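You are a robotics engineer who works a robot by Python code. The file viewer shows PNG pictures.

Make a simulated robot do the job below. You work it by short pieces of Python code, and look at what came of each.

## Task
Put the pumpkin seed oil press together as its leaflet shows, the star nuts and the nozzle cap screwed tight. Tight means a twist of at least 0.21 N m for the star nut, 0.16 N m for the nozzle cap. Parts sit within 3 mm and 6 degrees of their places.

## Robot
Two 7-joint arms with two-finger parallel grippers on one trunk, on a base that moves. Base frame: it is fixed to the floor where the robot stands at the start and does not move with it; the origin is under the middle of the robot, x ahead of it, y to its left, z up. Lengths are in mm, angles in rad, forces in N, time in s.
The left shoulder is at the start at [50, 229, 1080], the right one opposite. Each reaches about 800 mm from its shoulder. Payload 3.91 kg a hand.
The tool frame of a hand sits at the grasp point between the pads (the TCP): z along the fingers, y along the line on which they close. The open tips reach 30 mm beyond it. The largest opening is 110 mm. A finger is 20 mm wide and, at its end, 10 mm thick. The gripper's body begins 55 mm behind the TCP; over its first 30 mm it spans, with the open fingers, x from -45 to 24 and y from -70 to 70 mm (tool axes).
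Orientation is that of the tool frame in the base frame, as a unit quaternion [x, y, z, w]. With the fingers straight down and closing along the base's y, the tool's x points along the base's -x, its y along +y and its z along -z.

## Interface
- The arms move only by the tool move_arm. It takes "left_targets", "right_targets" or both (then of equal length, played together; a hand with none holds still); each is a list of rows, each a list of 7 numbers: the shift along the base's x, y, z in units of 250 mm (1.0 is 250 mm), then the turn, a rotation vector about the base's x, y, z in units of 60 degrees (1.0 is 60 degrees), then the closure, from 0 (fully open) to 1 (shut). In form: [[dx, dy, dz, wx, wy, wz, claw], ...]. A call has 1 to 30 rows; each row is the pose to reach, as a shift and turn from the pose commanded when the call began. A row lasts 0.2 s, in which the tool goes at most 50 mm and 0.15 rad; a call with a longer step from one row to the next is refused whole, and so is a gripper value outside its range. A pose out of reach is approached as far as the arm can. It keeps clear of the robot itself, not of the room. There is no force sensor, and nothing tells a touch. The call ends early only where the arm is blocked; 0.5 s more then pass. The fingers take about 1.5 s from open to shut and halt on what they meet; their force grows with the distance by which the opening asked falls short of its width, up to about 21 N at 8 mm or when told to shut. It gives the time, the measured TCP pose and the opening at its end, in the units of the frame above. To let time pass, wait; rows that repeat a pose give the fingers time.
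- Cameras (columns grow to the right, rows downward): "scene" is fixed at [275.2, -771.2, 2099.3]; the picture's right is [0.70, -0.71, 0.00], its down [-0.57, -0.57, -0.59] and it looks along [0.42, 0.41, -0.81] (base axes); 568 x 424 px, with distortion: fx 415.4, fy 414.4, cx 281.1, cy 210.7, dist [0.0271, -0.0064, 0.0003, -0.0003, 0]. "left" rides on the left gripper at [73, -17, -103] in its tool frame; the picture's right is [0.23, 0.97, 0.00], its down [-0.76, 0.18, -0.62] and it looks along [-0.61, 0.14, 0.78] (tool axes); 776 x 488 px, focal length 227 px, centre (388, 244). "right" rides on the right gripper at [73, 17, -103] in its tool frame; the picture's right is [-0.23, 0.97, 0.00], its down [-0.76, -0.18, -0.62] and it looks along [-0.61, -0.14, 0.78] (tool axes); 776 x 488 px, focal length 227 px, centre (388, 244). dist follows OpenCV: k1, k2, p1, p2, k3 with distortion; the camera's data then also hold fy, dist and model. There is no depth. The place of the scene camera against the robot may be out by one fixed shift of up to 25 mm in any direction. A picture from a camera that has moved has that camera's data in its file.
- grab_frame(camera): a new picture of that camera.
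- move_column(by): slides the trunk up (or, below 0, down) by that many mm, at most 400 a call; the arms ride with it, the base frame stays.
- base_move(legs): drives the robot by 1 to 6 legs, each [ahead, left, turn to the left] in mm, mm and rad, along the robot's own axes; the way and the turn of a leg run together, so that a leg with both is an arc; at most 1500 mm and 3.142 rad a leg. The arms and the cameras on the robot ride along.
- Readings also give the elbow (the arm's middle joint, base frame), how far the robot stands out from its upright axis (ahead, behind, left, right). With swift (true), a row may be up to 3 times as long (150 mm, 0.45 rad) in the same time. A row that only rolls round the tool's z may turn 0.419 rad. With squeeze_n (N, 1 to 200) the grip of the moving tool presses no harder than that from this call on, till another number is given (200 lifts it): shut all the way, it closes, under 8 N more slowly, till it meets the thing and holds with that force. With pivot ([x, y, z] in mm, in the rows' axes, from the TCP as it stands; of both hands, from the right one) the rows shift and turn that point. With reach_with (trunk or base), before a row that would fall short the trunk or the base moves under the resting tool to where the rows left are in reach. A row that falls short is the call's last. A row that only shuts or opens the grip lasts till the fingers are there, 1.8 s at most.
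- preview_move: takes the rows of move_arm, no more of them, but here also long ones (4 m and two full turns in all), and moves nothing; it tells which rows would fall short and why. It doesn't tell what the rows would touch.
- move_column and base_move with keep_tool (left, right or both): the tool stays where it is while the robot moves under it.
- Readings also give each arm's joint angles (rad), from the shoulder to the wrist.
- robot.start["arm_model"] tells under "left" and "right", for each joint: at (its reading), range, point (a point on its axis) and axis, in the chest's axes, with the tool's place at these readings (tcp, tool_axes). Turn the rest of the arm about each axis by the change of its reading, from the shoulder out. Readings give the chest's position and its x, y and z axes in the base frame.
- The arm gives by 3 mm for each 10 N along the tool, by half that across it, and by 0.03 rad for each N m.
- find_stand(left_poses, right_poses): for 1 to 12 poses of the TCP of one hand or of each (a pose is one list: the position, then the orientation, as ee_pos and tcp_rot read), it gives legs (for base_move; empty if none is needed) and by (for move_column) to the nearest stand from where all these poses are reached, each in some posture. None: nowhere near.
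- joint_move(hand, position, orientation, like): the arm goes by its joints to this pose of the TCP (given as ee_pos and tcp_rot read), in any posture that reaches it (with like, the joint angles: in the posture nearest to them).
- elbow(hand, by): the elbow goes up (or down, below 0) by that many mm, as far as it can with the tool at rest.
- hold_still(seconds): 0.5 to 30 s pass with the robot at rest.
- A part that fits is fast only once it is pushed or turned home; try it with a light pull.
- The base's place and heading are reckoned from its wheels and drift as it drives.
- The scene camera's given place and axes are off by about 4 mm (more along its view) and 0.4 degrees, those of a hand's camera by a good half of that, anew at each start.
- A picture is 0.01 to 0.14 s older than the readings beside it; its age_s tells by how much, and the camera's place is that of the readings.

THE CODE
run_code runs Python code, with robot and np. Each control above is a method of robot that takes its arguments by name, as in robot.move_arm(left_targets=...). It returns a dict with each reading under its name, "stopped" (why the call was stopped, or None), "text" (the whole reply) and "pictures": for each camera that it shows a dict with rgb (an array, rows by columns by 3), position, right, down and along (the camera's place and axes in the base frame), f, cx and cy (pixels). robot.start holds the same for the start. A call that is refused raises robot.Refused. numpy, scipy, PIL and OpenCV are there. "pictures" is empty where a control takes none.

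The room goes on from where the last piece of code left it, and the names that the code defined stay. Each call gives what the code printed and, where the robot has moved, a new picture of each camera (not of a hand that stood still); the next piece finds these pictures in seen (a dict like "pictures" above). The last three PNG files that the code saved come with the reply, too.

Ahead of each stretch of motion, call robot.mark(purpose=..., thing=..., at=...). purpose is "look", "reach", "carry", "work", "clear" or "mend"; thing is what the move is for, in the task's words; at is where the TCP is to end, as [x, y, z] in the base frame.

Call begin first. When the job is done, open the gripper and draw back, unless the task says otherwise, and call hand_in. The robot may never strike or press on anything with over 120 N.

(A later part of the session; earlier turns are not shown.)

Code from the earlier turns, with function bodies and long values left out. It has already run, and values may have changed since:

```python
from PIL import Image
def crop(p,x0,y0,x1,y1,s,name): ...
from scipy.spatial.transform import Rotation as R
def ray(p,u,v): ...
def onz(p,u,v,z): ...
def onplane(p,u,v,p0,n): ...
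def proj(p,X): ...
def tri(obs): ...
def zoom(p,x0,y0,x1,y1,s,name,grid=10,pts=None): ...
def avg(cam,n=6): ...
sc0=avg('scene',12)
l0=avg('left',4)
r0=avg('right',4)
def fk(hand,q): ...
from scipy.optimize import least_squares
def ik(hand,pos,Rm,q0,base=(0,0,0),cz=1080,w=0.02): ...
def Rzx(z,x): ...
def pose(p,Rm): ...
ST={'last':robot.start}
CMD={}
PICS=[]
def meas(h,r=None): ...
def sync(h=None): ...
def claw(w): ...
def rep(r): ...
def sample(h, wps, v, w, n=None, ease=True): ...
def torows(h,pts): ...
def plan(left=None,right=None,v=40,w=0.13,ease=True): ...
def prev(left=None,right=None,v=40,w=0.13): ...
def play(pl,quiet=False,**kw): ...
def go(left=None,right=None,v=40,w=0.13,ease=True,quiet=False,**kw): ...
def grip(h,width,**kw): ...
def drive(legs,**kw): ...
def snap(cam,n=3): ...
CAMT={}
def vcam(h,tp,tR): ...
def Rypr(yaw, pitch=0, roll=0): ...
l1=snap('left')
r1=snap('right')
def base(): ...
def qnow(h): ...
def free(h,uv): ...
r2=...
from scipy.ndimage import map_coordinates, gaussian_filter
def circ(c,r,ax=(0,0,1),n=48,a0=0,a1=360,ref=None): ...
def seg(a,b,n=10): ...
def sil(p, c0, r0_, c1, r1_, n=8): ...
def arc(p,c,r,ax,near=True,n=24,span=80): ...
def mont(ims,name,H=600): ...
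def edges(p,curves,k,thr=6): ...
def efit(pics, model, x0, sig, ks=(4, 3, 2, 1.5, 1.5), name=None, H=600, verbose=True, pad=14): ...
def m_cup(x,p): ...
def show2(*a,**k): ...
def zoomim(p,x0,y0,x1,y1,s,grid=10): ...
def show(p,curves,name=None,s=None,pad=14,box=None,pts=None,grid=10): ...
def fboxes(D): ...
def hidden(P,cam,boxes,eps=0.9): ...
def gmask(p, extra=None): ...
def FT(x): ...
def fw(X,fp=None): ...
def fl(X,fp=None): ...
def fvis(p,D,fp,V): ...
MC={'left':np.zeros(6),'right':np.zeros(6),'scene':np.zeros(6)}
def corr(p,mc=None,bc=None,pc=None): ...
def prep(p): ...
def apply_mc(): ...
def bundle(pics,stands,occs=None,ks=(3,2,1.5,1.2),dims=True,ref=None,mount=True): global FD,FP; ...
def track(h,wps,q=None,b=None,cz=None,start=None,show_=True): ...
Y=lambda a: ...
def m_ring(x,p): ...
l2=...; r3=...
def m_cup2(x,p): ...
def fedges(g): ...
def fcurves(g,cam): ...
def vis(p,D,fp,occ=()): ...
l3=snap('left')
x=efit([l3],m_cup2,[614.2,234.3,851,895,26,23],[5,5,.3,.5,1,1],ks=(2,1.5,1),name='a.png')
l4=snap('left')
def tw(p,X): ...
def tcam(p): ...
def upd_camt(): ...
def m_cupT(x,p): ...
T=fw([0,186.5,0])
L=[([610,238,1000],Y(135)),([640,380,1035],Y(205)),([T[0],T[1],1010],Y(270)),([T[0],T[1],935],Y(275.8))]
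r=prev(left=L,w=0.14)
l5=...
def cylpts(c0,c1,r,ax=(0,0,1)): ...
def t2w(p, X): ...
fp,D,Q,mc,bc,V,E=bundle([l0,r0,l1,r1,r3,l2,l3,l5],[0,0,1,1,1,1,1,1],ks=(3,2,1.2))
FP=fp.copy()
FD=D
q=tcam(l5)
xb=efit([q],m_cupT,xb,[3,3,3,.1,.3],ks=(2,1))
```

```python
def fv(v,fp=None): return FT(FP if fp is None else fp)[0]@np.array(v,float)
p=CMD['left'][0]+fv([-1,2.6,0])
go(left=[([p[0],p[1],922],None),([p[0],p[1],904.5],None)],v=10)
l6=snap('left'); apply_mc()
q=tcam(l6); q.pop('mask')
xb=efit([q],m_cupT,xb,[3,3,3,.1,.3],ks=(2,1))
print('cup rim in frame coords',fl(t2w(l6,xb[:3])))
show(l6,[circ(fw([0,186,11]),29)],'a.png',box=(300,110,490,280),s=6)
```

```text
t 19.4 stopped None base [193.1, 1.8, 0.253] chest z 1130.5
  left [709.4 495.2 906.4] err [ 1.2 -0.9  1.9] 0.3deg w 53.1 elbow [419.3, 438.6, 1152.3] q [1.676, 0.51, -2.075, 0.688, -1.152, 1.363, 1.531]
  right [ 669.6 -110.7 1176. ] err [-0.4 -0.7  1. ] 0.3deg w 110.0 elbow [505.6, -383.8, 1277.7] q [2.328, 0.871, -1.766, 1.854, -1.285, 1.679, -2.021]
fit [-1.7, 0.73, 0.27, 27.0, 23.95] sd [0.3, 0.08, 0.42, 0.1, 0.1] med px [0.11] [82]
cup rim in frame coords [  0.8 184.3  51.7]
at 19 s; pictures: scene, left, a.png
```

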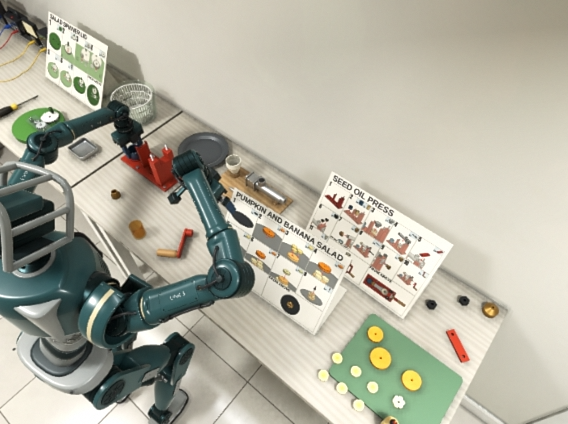

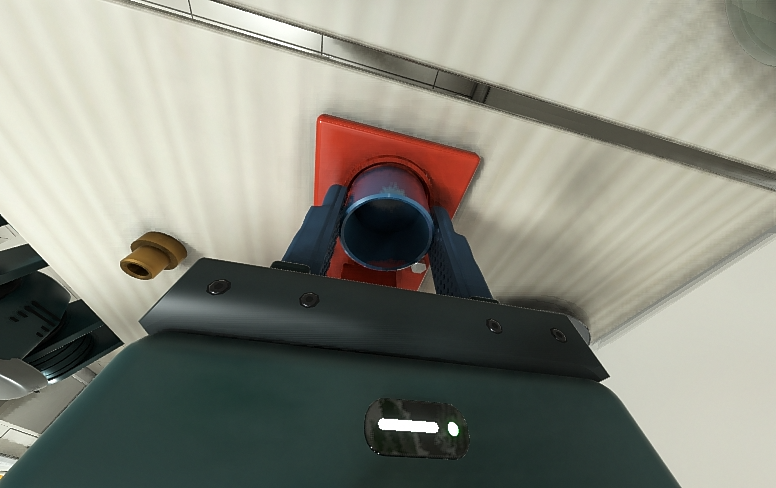

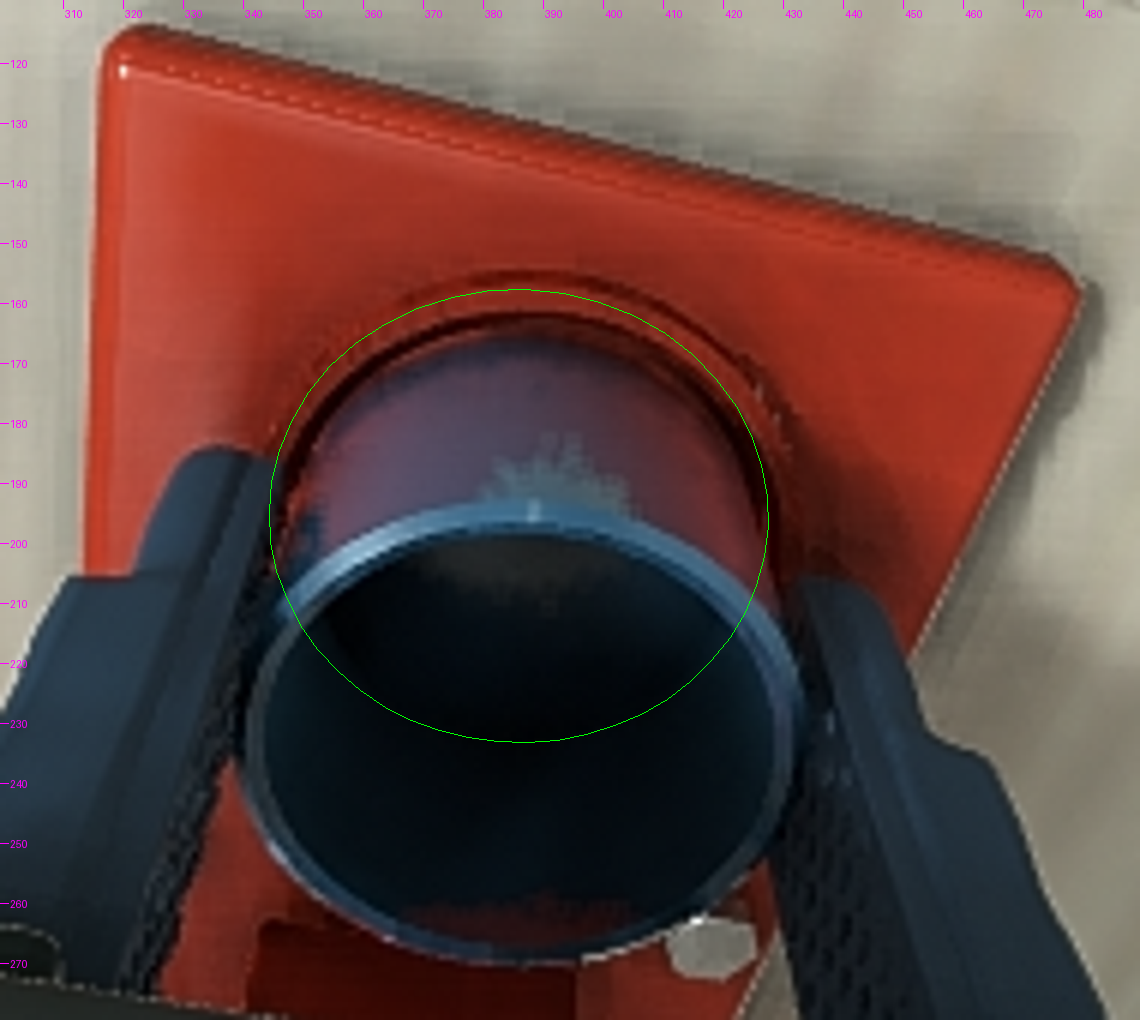

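```python
def camrel(p,occ=(),ks=(3,2,1.2),name=None,sig=(3,3,3,.15,.15,.15),extra=None,box=None):
    # pose of this picture's camera against the frame; returns the corrected picture
    prep(p); x=np.zeros(6)
    for k in ks:
        q=corr(p,pc=x); V=vis(q,FD,FP,occ); E=edges(q,fvis(q,FD,FP,V)+(extra(q) if extra else []),k,8)
        def rs(x):
            q=corr(p,pc=x); return (((proj(q,np.vstack(fvis(q,FD,FP,V)+(extra(q) if extra else [])))-E[0])*E[1]).sum(1))[E[2]]
        def f(x):
            r=rs(x)/0.4; return np.r_[np.sign(r)*np.sqrt(np.log1p(r*r))*0.7,x/np.array(sig)]
        s=least_squares(f,x); x=s.x
    q=corr(p,pc=x); sd=np.sqrt(np.diag(np.linalg.inv(s.jac.T@s.jac)))
    print('camrel shift',q['position']-p['position'],'rot',np.round(x[3:],2).tolist(),'sd',np.round(sd[:3],2).tolist(),'med %.2f n %d'%(np.median(np.abs(rs(x))),E[2].sum()))
    if name: show(q,fvis(q,FD,FP,V),name,pts=E[0][E[2]],box=box)
    return q
p=CMD['left'][0]+fv([-0.3,0.7,-2.2])
go(left=[(p,None)],v=10,ease=False)
l7=snap('left'); apply_mc()
for p in (l4,l5,l6,l7):
    gmask(p,[tw(p,cylpts([-2,0,0],[-2,0,46],28)),tw(p,cylpts([-2,0,0],[-2,0,-40],28))])
    q=camrel(p); c=tcam(p); c.pop('mask'); x=efit([c],m_cupT,xb,[3,3,3,.1,.3],ks=(2,1),verbose=False); print('  rim',fl(t2w(q,x[:3])),x[:3])
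mont([zoomim(p,330,140,450,230,7) for p in (l6,l7)],'a.png')
```

```text
t 19.8 stopped None base [193.1, 1.8, 0.253] chest z 1130.5
  left [709.3 495.2 906.4] err [ 1.5 -1.5  4.1] 0.2deg w 53.1 elbow [417.9, 435.0, 1149.0] q [1.676, 0.511, -2.075, 0.688, -1.152, 1.363, 1.531]
  right [ 668.9 -112.7 1176.5] err [-1.1 -2.7  1.5] 0.2deg w 110.0 elbow [506.9, -385.4, 1275.7] q [2.328, 0.871, -1.766, 1.855, -1.285, 1.679, -2.021]
camrel shift [ 0.2  0.3 -1.6] rot [-0.09, 0.02, -0.0] sd [0.28, 0.42, 0.42] med 0.14 n 37
  rim [-122.1  -60.8   39.2] [-2.2  0.9  1.1]
camrel shift [ 0.2 -0.1 -0.2] rot [-0.0, -0.01, 0.01] sd [0.53, 0.54, 0.5] med 0.06 n 19
  rim [  1.2 183.2  79.3] [-1.8  0.7  0.4]
camrel shift [-1.1  1.2  0. ] rot [0.01, 0.0, -0.02] sd [0.47, 0.46, 0.42] med 0.14 n 17
  rim [ -0.1 185.6  51.7] [-1.7  0.7  0.3]
camrel shift [-1.   1.1 -0.1] rot [0.01, 0.0, -0.02] sd [0.47, 0.46, 0.42] med 0.10 n 17
  rim [ -0.2 185.6  51.6] [-1.7  0.7  0.3]
at 20 s; pictures: scene, a.png
```

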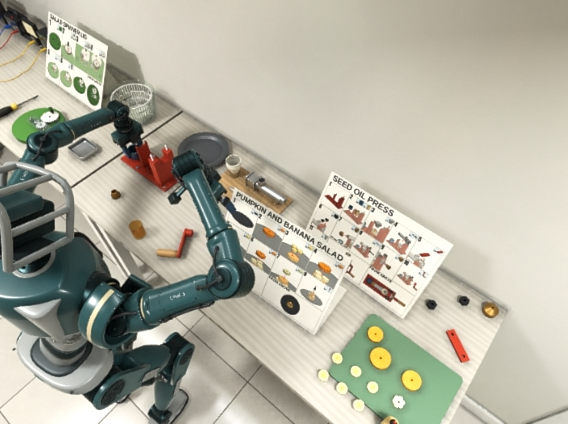

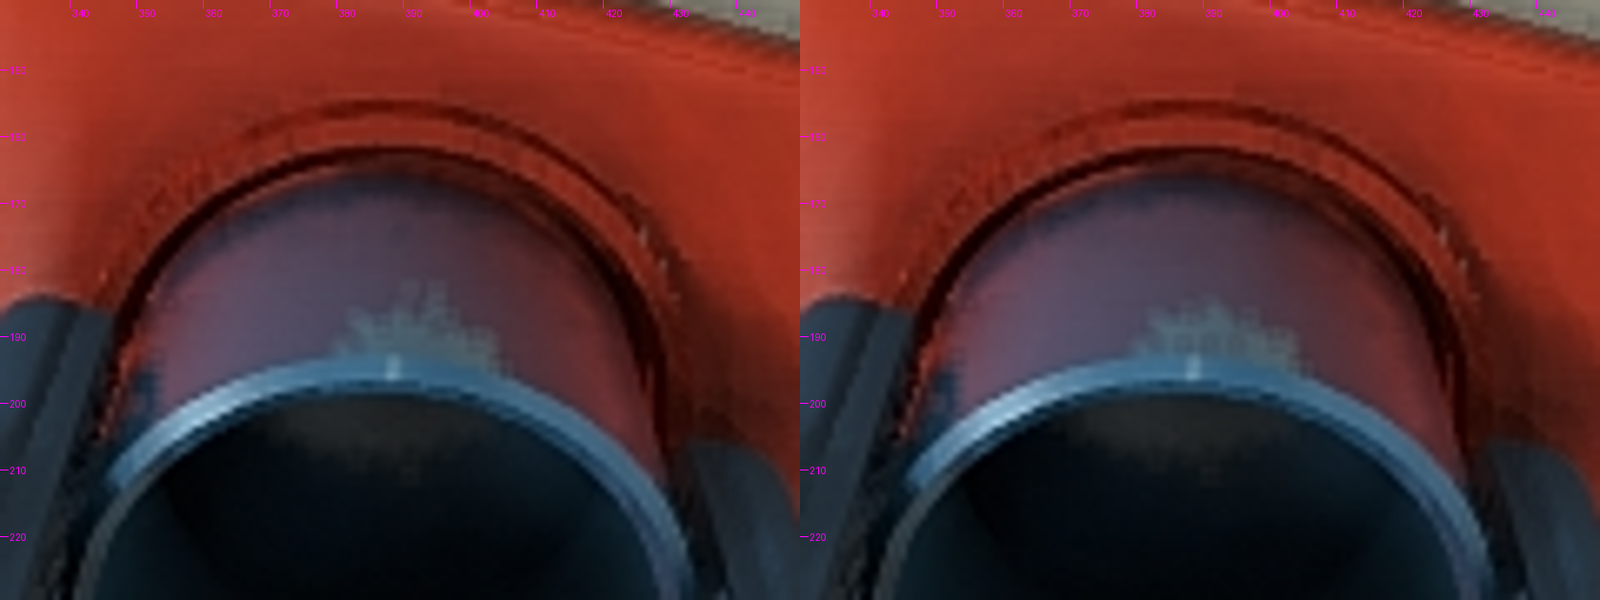

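```python
Qs=[camrel(p) for p in (l1,r1,l5,l7)]
def m_ringB(x,p):
    c=fw([x[0],x[1],x[2]]); d=p['position']-c
    if p['id'] in (l5['id'],l7['id']): return [circ(c,x[3],n=30,a0=-75,a1=75,ref=d)]
    return [circ(c,x[3],n=14,a0=-50,a1=50,ref=-d)]
ims=[show(q,[circ(fw([0,186,h]),r) for h,r in ((10.5,28.5),(10.5,31.5))],pad=6) for q in Qs[2:]]
mont(ims,'a.png',700)
q2=camrel(l2);q3=camrel(l3)
def m_pl(h): return [fw([[-52,-41,h],[-52,30,h]]),fw([[-52,-41,h],[52,-41,h]])]
mont([show(q2,m_pl(-4)+m_pl(8),box=(270,105,325,175)),show(q3,m_pl(-4)+m_pl(8),box=(215,130,290,225))],'b.png',800)
b=[tri([(q2,*a),(q3,*c)]) for a,c in (((293.7,135.3),(244.5,177.3)),((194.7,67.5),(63.5,73.5)))]; print([fl(x[0]) for x in b],[x[1] for x in b])
```

```text
camrel shift [ 0.2 -0.2 -0.8] rot [0.0, 0.01, -0.03] sd [0.47, 0.59, 0.6] med 0.17 n 194
camrel shift [-0.4  0.   0.8] rot [-0.01, 0.0, 0.01] sd [0.96, 0.75, 1.07] med 0.15 n 128
camrel shift [ 0.2 -0.1 -0.2] rot [-0.0, -0.01, 0.01] sd [0.53, 0.54, 0.5] med 0.06 n 19
camrel shift [-1.   1.1 -0.1] rot [0.01, 0.0, -0.02] sd [0.47, 0.46, 0.42] med 0.10 n 17
camrel shift [-0.   0.3  0.4] rot [0.02, -0.04, -0.06] sd [0.21, 0.21, 0.19] med 0.17 n 124
camrel shift [ 0.2  0.3 -1.6] rot [-0.1, 0.03, 0.0] sd [0.27, 0.42, 0.43] med 0.15 n 33
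[array([-40.1, -29.4,  13.7]), array([ 41.7, -28. ,  11.3])] [[0.4, 0.4], [0.1, 0.1]]
at 20 s; pictures: a.png, b.png
```

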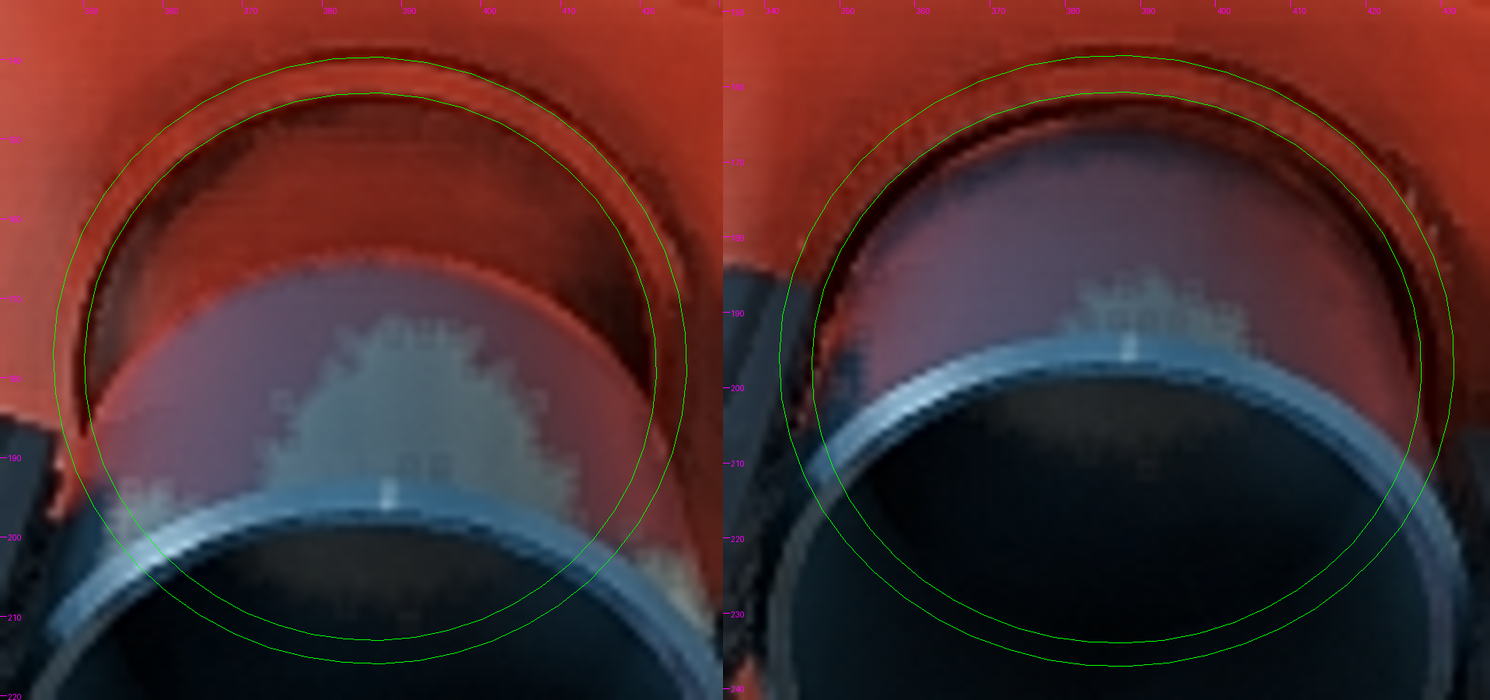

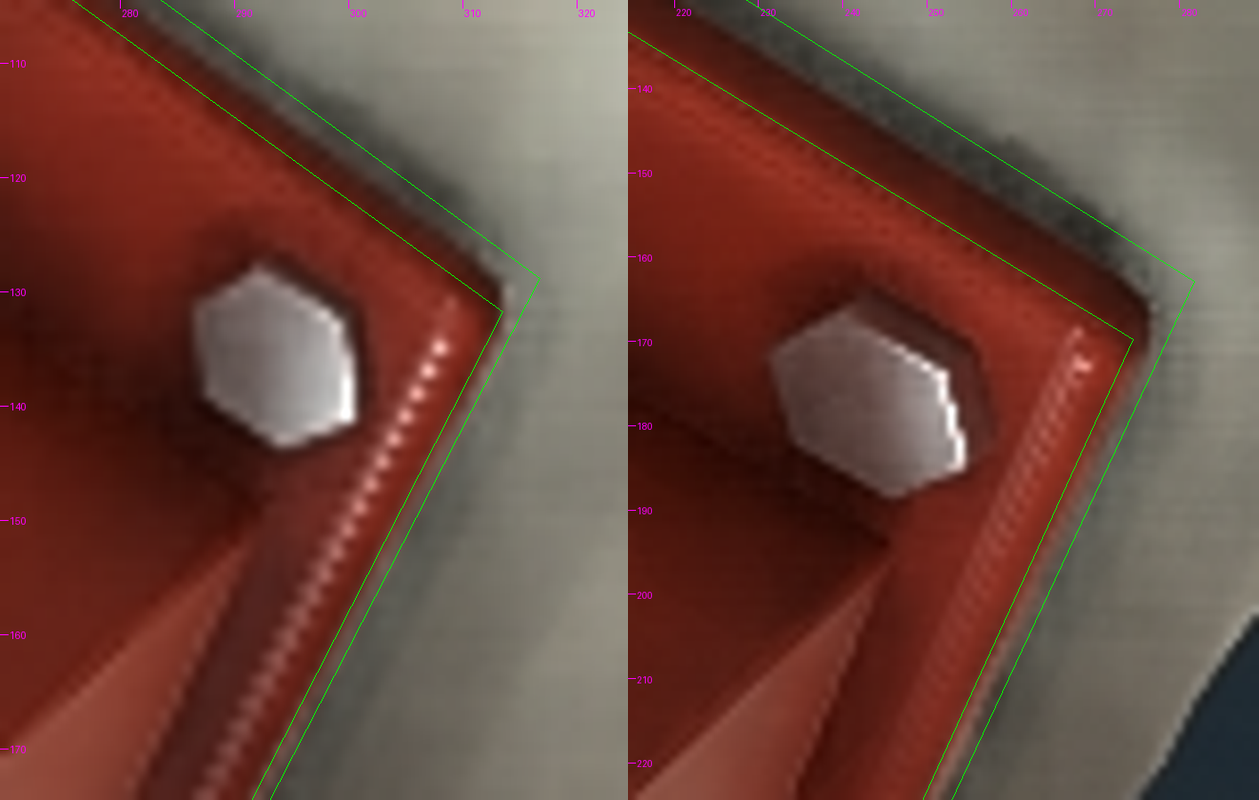

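```python
robot.mark(purpose='clear',thing='blue cup',at=[709,495,1000])
p=CMD['left'][0].copy()
go(left=[(p+[0,0,3],None,claw(70))],v=1.5,ease=False,quiet=True)
robot.mark(purpose='reach',thing='amber oil glass',at=[503.7,168,917.5])
L=[(p+[0,0,85],None),([620,420,1020],Y(262)),([506,175,1000],Y(235)),([503.7,168,917.5],Y(232),claw(68),25)]
r=prev(left=L)
if 'short' not in r['text']:
    go(left=L); l8=snap('left'); apply_mc()
    c=tcam(l8); c.pop('mask')
    def m_glassT(x,p):
        a=[x[0],x[1],x[2]+60];b=x[:3]; return [circ(b,x[3],n=30,a0=60,a1=300),arc(p,a,x[3],(0,0,1),True,16,60)]+sil(p,a,x[3],b,x[3])
    xg=efit([c],m_glassT,[0,0,8,23],[3,3,2,.2],name='a.png')
```

```text
18 rows: every row is in reach
t 24.4 stopped None base [193.1, 1.8, 0.253] chest z 1130.4
  left [506.5 168.  917.5] err [2.8 0.  0. ] 0.3deg w 68.0 elbow [410.7, 418.7, 1239.4] q [1.995, 0.457, -2.093, 2.126, -1.391, 1.11, 2.18]
  right [ 670.2 -110.1 1176.8] err [ 0.2 -0.1  1.8] 0.3deg w 110.0 elbow [503.4, -387.2, 1276.5] q [2.328, 0.869, -1.766, 1.855, -1.285, 1.679, -2.019]
fit [-0.06, -2.11, 9.51, 23.22] sd [0.44, 0.1, 0.72, 0.16] med px [0.22] [61]
at 24 s; pictures: scene, left, a.png
```

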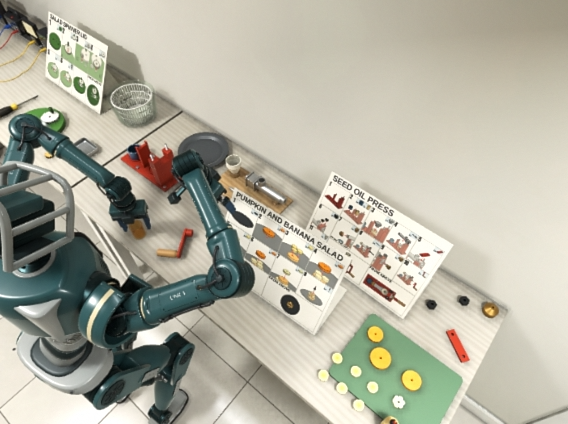

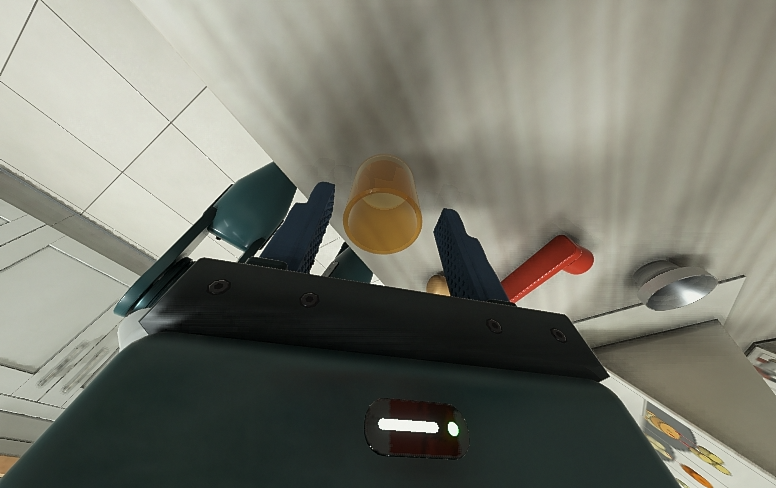

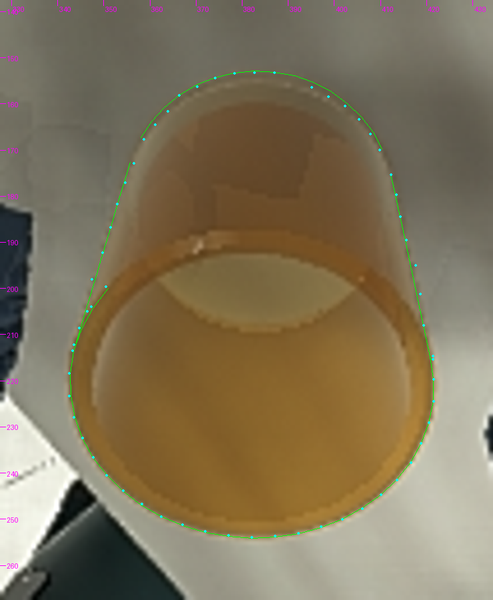

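```python
def closeon(h,shift_tool,width,pre=None,**kw):
    # a small centring shift, then the fingers close
    p0,R0,c0=CMD[h]; p=p0+R0@np.array(shift_tool,float)
    pts=[(p,R0,c0 if pre is None else claw(pre)),(p,R0,claw(width))]
    return play({h:pts},**kw)
closeon('left',[0,-2.8,0],34)
robot.mark(purpose='carry',thing='amber oil glass',at=list(fw([0,71.7,76])))
T=fw([0,72,0]); A=fw([-110,72,0])
L=[([510,185,975],Y(236)),([A[0],A[1],995],Y(268)),([T[0],T[1],985],Y(275.8)),([T[0],T[1],950],Y(275.8),None,20)]
r=prev(left=L)
if 'short' not in r['text'] and 42<ST['last']['left_width']<48:
    go(left=L); l9=snap('left'); apply_mc()
    c=tcam(l9); c.pop('mask'); xg=efit([c],m_glassT,[0,0.7,9,23],[3,3,2,.2],name='a.png')
```

```text
t 25.3 stopped None base [193.1, 1.8, 0.253] chest z 1130.4
  left [504.2 168.2 919.1] err [ 2.7 -1.5  1.6] 0.3deg w 45.0 elbow [407.1, 418.8, 1236.1] q [1.997, 0.466, -2.096, 2.138, -1.396, 1.108, 2.185]
  right [ 670.2 -110.1 1176.7] err [ 0.2 -0.1  1.7] 0.3deg w 110.0 elbow [503.4, -387.2, 1276.5] q [2.328, 0.869, -1.766, 1.855, -1.285, 1.679, -2.019]
14 rows: every row is in reach
t 28.4 stopped None base [193.1, 1.8, 0.253] chest z 1130.8
  left [721.7 379.9 951.3] err [ 1.3 -0.1  1.3] 0.3deg w 45.0 elbow [427.5, 415.9, 1192.5] q [1.82, 0.442, -2.087, 0.986, -1.152, 1.368, 1.864]
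  right [ 670.3 -110.3 1176.7] err [ 0.3 -0.3  1.7] 0.3deg w 110.0 elbow [503.4, -387.2, 1276.5] q [2.328, 0.871, -1.766, 1.855, -1.285, 1.679, -2.019]
fit [1.91, 0.55, 6.91, 22.98] sd [0.51, 0.13, 0.79, 0.17] med px [0.2] [49]
at 28 s; pictures: scene, left, a.png
```

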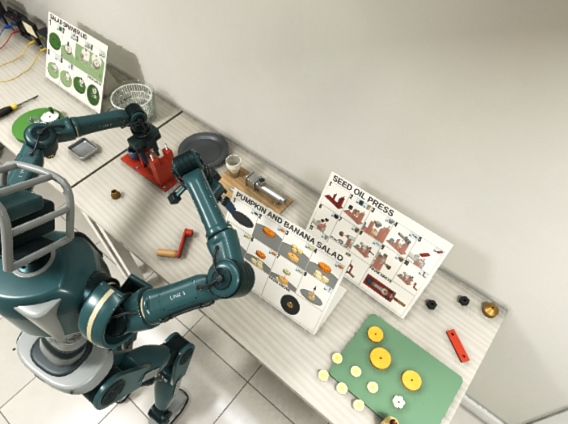

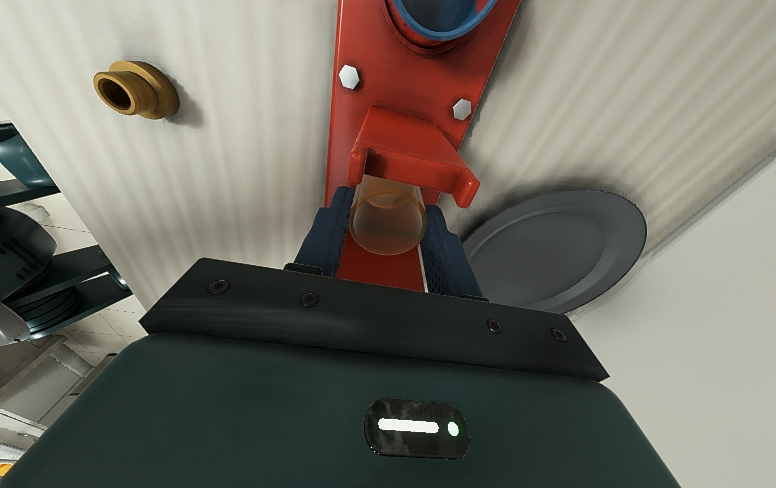

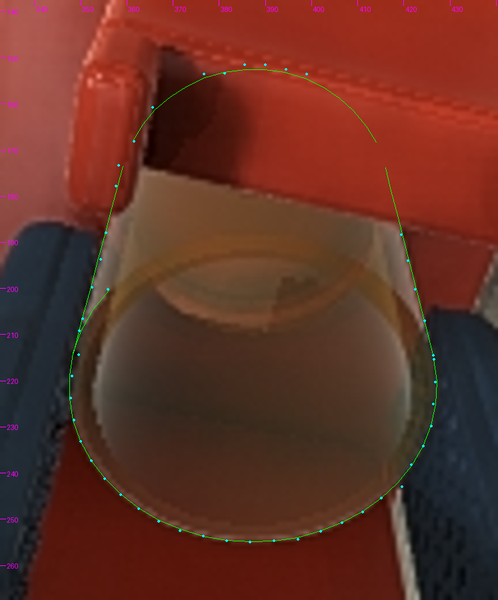

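```python
def m_rimT(x,p): return [circ(x[:3],x[3],n=40,a0=70,a1=290)]+sil(p,[x[0],x[1],x[2]+30],x[3],x[:3],x[3])
xg=efit([c],m_rimT,[0,0.7,9.5,23.1],[2,2,1.5,.1],ks=(2,1.2,1))
gmask(l9,[tw(l9,cylpts([0,0,8],[0,0,40],24)),fw(cylpts([0,186,8],[0,186,52],32))])
q9=camrel(l9,name='a.png',box=(300,0,540,290))
print('rim',fl(t2w(q9,xg[:3])),'bottom',fl(t2w(q9,xg[:3]+[0,0,60])),'tcp read',fl(l9['tp']))
mont([show(q,[circ(fw([0,71.7,10.5]),r) for r in (24.5,27.5)]+[circ(fw([0,186,10.5]),r) for r in (28.5,31.5)],pad=6) for q in Qs[:2]],'b.png',600)
```

```text
fit [0.87, 0.85, 8.21, 23.13] sd [0.35, 0.1, 0.5, 0.09] med px [0.17] [52]
camrel shift [ 0.7 -0.8 -0.8] rot [-0.09, 0.05, -0.04] sd [0.17, 0.25, 0.22] med 0.15 n 55
rim [ 0.3 71.9 87.6] bottom [ 0.5 71.7 27.6] tcp read [ 1.3 71.8 97.4]
at 28 s; pictures: a.png
```

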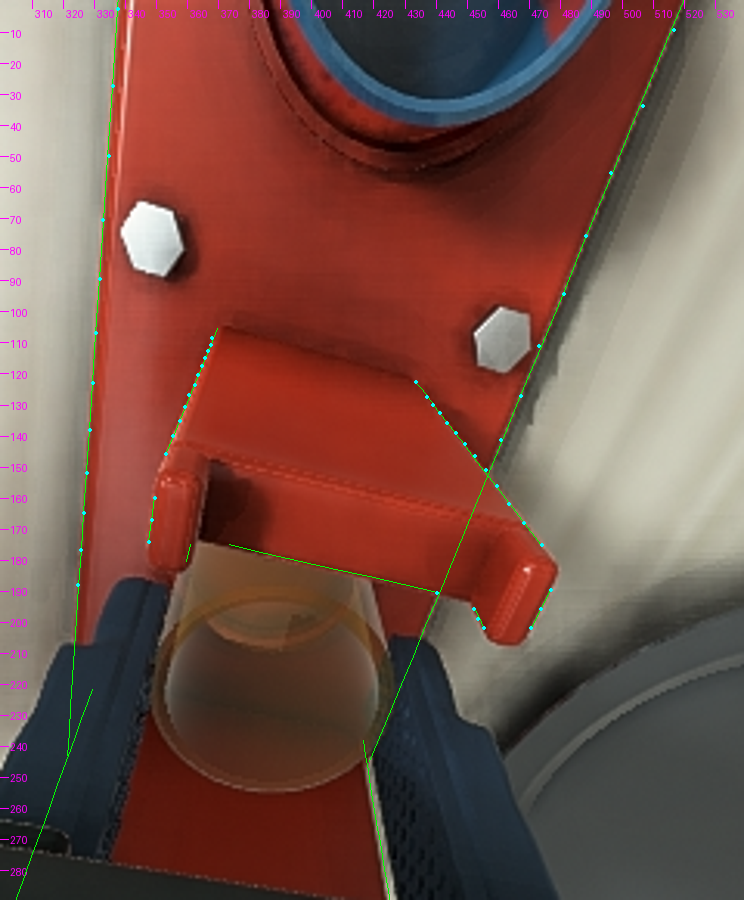

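View /workdir/runs/start0/b.png

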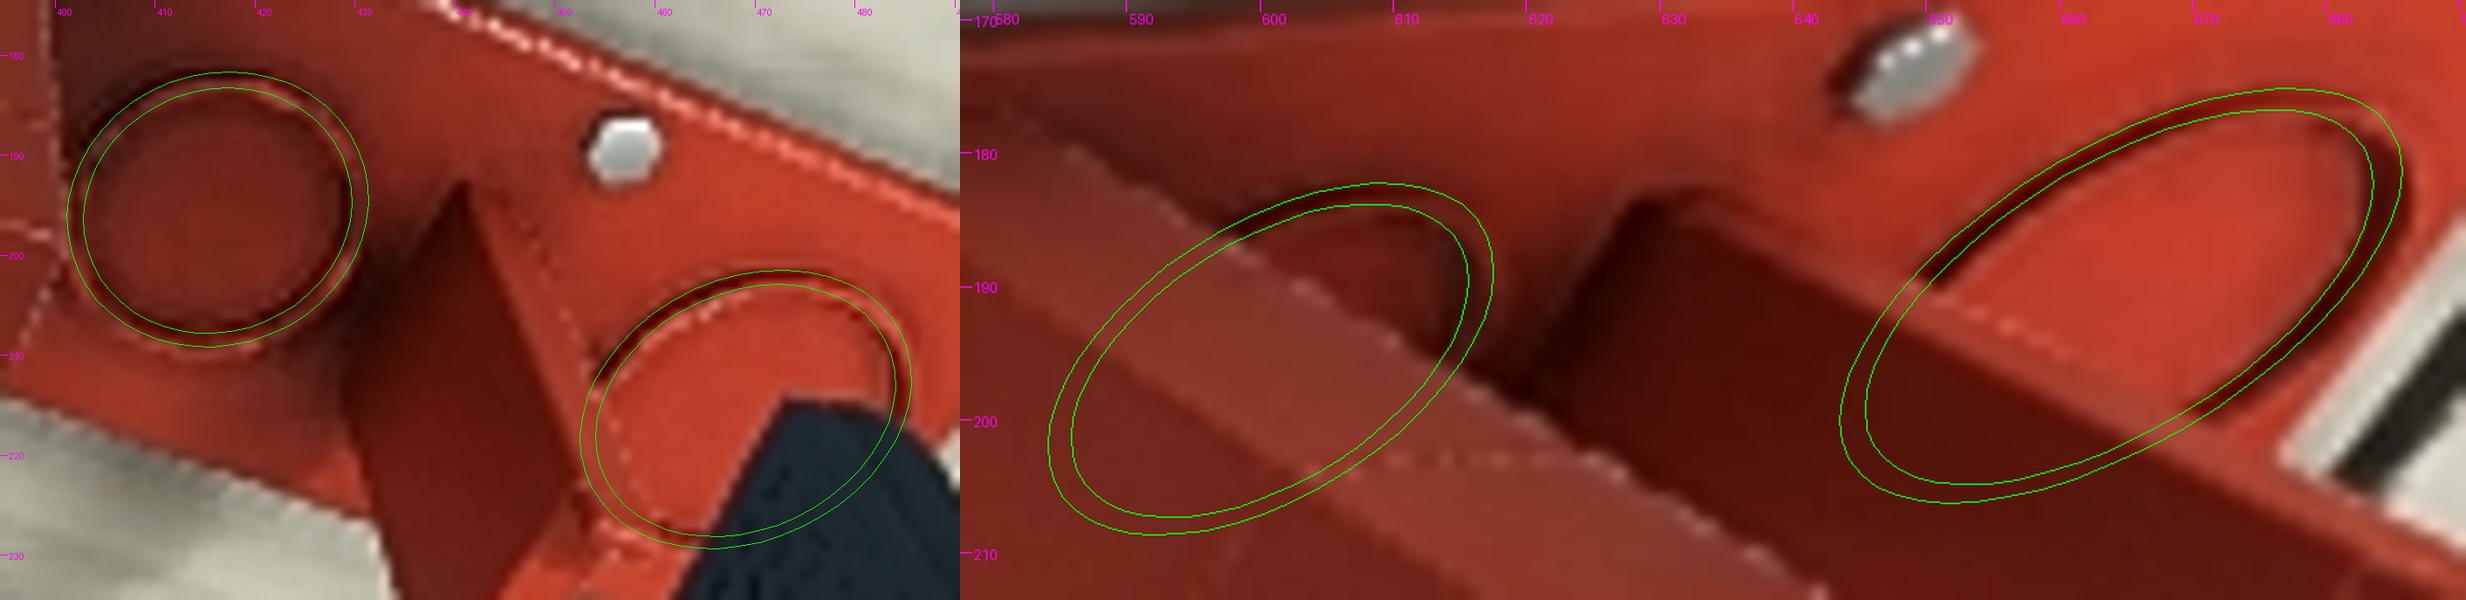

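```python
def mont(ims,name,H=600):
    H=int(min(H,1900/sum(i.width/i.height for i in ims)))
    ims=[i.resize((int(i.width*H/i.height),H),Image.LANCZOS) for i in ims]
    o=Image.new('RGB',(sum(i.width for i in ims),H)); x=0
    for i in ims: o.paste(i,(x,0)); x+=i.width
    o.save(name)
for h in (10.5,12,13.5): print(h,fl(onz(Qs[0],415.4,196.3,FP[2]+h)))
def enh(q):
    q=dict(q); g=q['rgb'][...,0].astype(float); g=(g-gaussian_filter(g,4))*4+128; q['rgb']=np.repeat(np.clip(g,0,255)[...,None],3,2); return q
q0=camrel(l0); qr0=camrel(r0)
mont([show(enh(q),[circ(fw([0,70.3,12.5]),r) for r in (24.5,27.5)],pad=5) for q in (Qs[0],q0,qr0)],'a.png',600)
mont([show(enh(q),[circ(fw([0,185.3,12.5]),r) for r in (28.5,31.5)],pad=5) for q in (Qs[0],Qs[1],Qs[2])],'b.png',600)
```

```text
10.5 [ 1.1 70.6 10.5]
12 [ 0.5 70.1 12. ]
13.5 [-0.1 69.6 13.5]
camrel shift [ 0.3  0.3 -0.2] rot [0.01, 0.04, 0.01] sd [1.05, 1.16, 1.63] med 0.15 n 36
camrel shift [ 0.8 -0.9 -0.1] rot [0.02, 0.02, -0.03] sd [1.01, 1.34, 1.25] med 0.15 n 101
at 28 s; pictures: a.png, b.png
```

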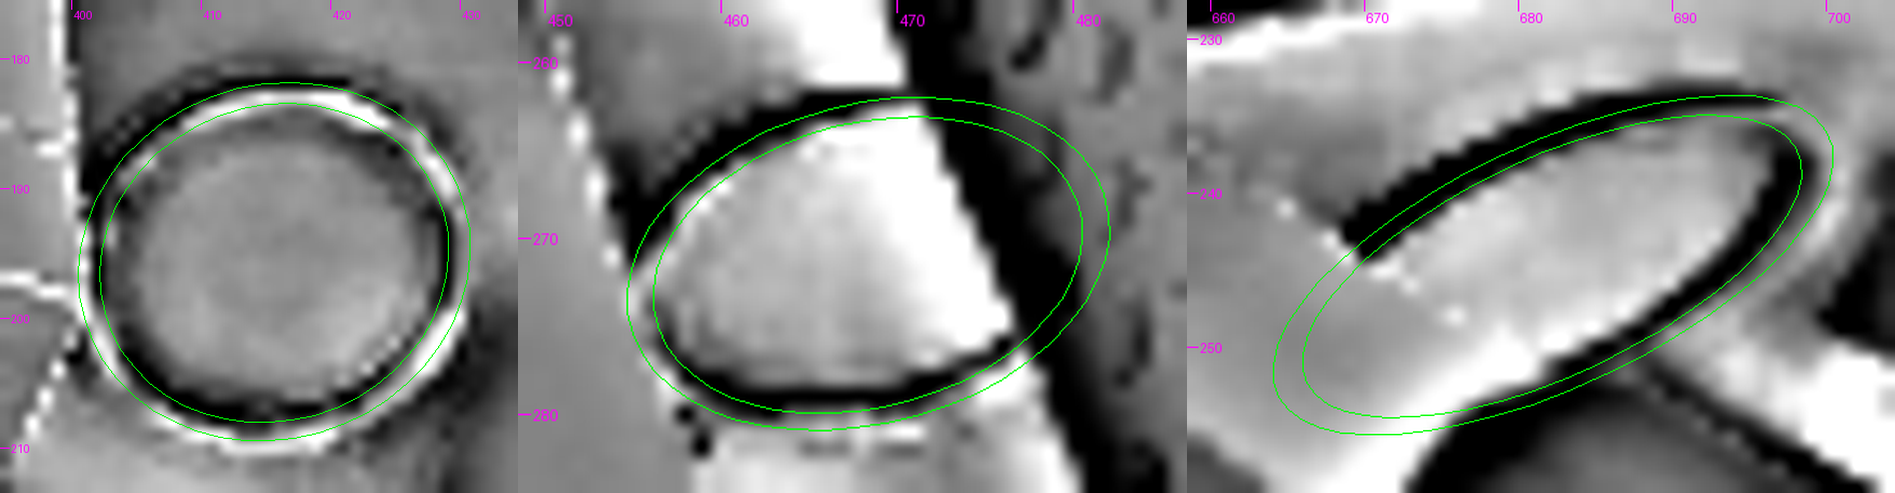

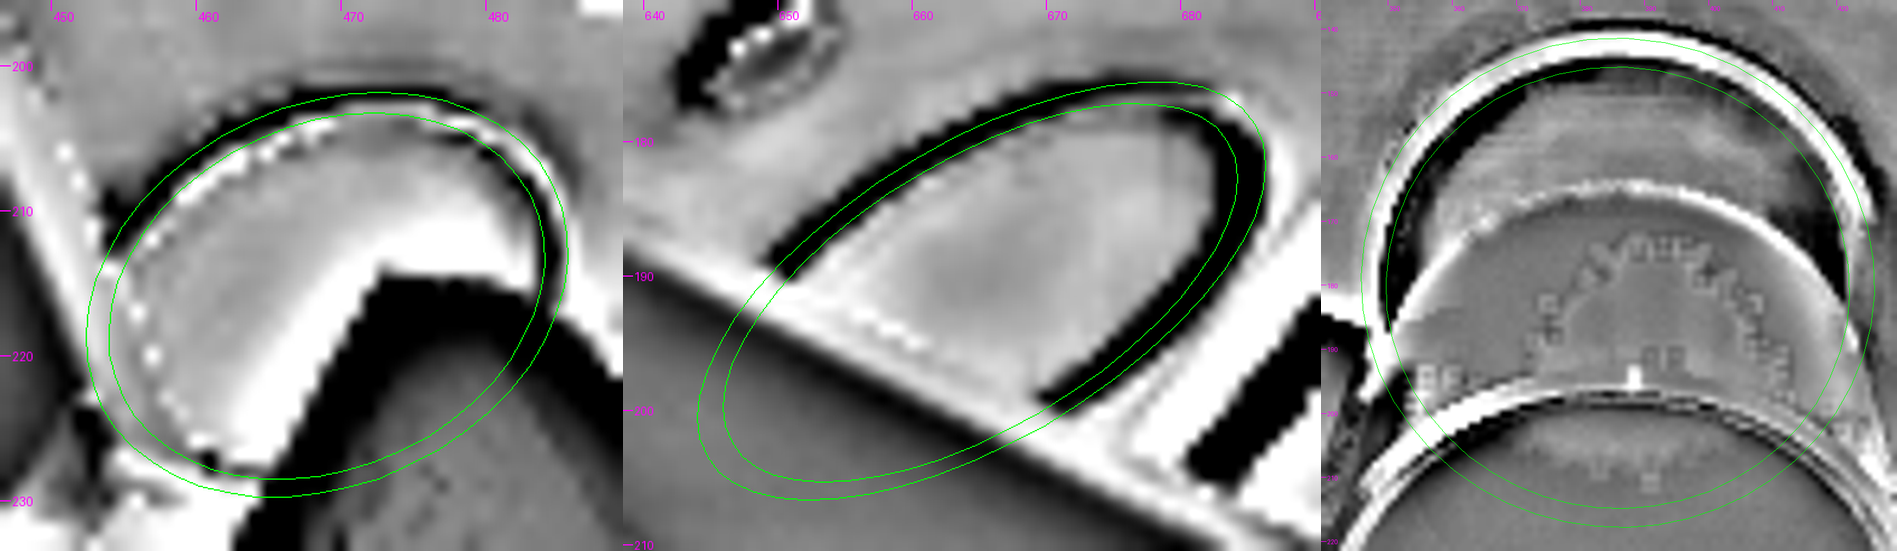

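```python
p=CMD['left'][0]+fv([-0.5,-1.7,0])
go(left=[(p+[0,0,-8],None),(p+[0,0,-21.5],None)],v=8)
l10=snap('left'); apply_mc()
c=tcam(l10); c.pop('mask'); xg=efit([c],m_rimT,xg,[2,2,1.5,.1],ks=(2,1.2,1))
gmask(l10,[tw(l10,cylpts([0,0,8],[0,0,40],24)),fw(cylpts([0,186,8],[0,186,52],32))])
q=camrel(l10,name='a.png',box=(300,0,540,290))
print('rim',fl(t2w(q,xg[:3])),'bottom',fl(t2w(q,xg[:3]+[0,0,60])),'tcp read',fl(l10['tp']))
```

```text
t 29.7 stopped None base [193.1, 1.8, 0.253] chest z 1127.7
  left [720.1 377.4 930.2] err [-0.  -0.8  1.7] 0.3deg w 45.0 elbow [427.4, 417.5, 1187.0] q [1.808, 0.429, -2.133, 0.991, -1.126, 1.318, 1.866]
  right [ 670.  -110.4 1176.9] err [ 0.  -0.4  1.9] 0.1deg w 110.0 elbow [503.6, -385.6, 1273.2] q [2.332, 0.867, -1.765, 1.848, -1.281, 1.684, -2.023]
fit [0.89, 0.82, 8.17, 23.14] sd [0.38, 0.11, 0.52, 0.09] med px [0.17] [49]
camrel shift [-0.1 -0.2 -0.7] rot [-0.09, 0.07, -0.05] sd [0.16, 0.19, 0.17] med 0.19 n 49
rim [-0.3 68.9 66.5] bottom [-0.1 68.7  6.5] tcp read [-0.6 69.5 76.3]
at 30 s; pictures: scene, left, a.png
```

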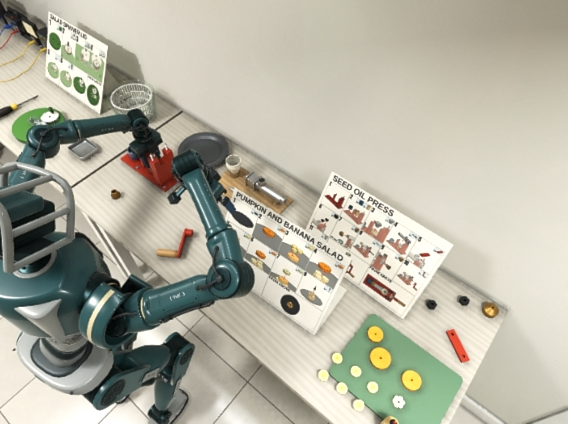

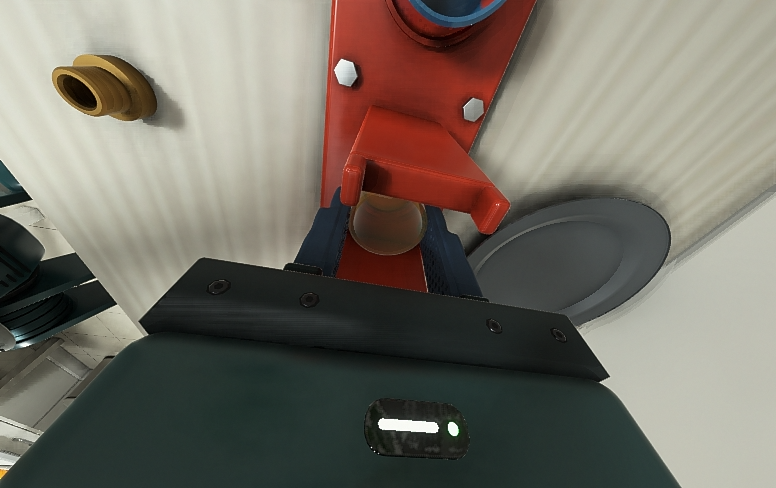

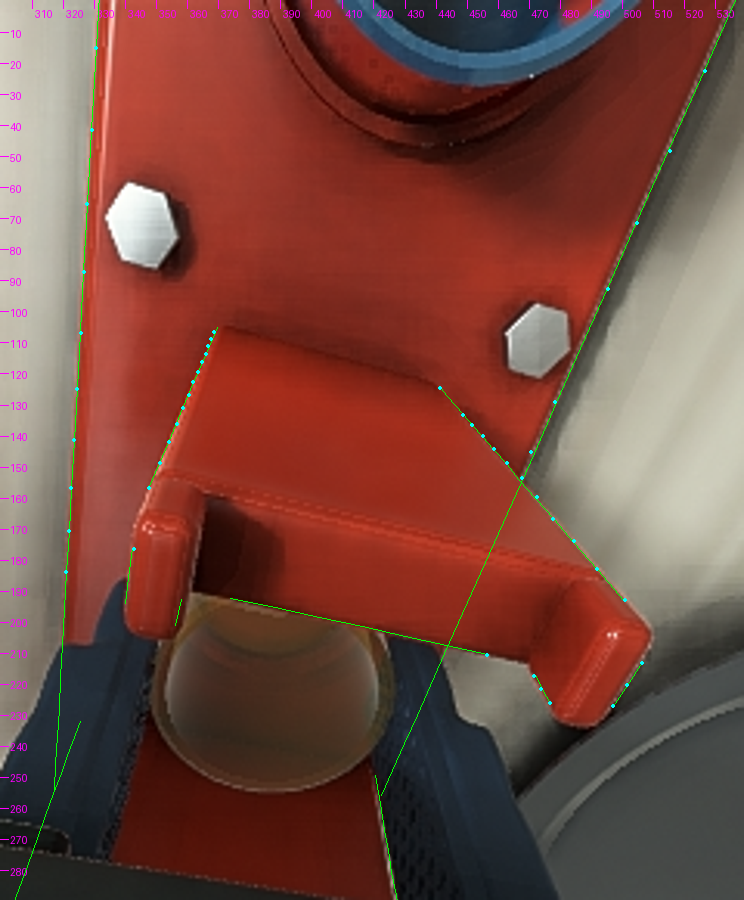

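```python
def m_str(x,p):
    cx,cy,zt,r,hb,zb,rb=x
    C=[circ([cx,cy,zt],r,n=40)]
    if p['id'] in (l8['id'],l1['id']): C+=[arc(p,[cx,cy,zt-hb],r,(0,0,1),True,14,60)]
    if p['id'] in (l8['id'],): C+=[arc(p,[cx,cy,zb],rb,(0,0,1),True,10,50)]
    return C
xs=efit([l1,r1,r3,l8],m_str,[712,-33.7,880,24,8,850,13],[4,4,4,2,3,1,3],name='a.png')
zoom(l8,610,235,740,330,9,'b.png')
print('leaflet TL',tri([(r3,421,236),(sc0,234,187.5)]),'BL',onz(r1,338.5,127,850),onz(r3,372,0,850),'prop',onz(r1,361.5,224,850),onz(l1,124.5,106,850))
print('TR',tri([(r3,121.5,300.5),(r1,9,349),(r2,248,208)]))
print('TL by plane', onplane(r3,421,236,onz(r1,338.5,127,850),[0.1,-1,0.0]))
zoom(r3,395,100,560,230,9,'c.png')
```

```text
fit [713.88, -33.18, 882.59, 24.86, 10.87, 850.57, 12.5] sd [0.13, 0.13, 0.13, 0.08, 0.19, 0.77, 1.22] med px [0.54, 0.33, 0.2, 0.29] [39, 38, 38, 58]
leaflet TL (array([ 750.4,  -92.9, 1116. ]), [10.9, 10.9]) BL [ 614.  -108.3  850. ] [ 632.  -102.8  850. ] prop [802.8 -80.8 850. ] [804.6 -81.2 850. ]
TR (array([ 820.6, -500.3, 1117.9]), [0.3, 0.4, 0.2])
TL by plane [1915.6   21.9  319.4]
at 30 s; pictures: a.png, b.png, c.png
```

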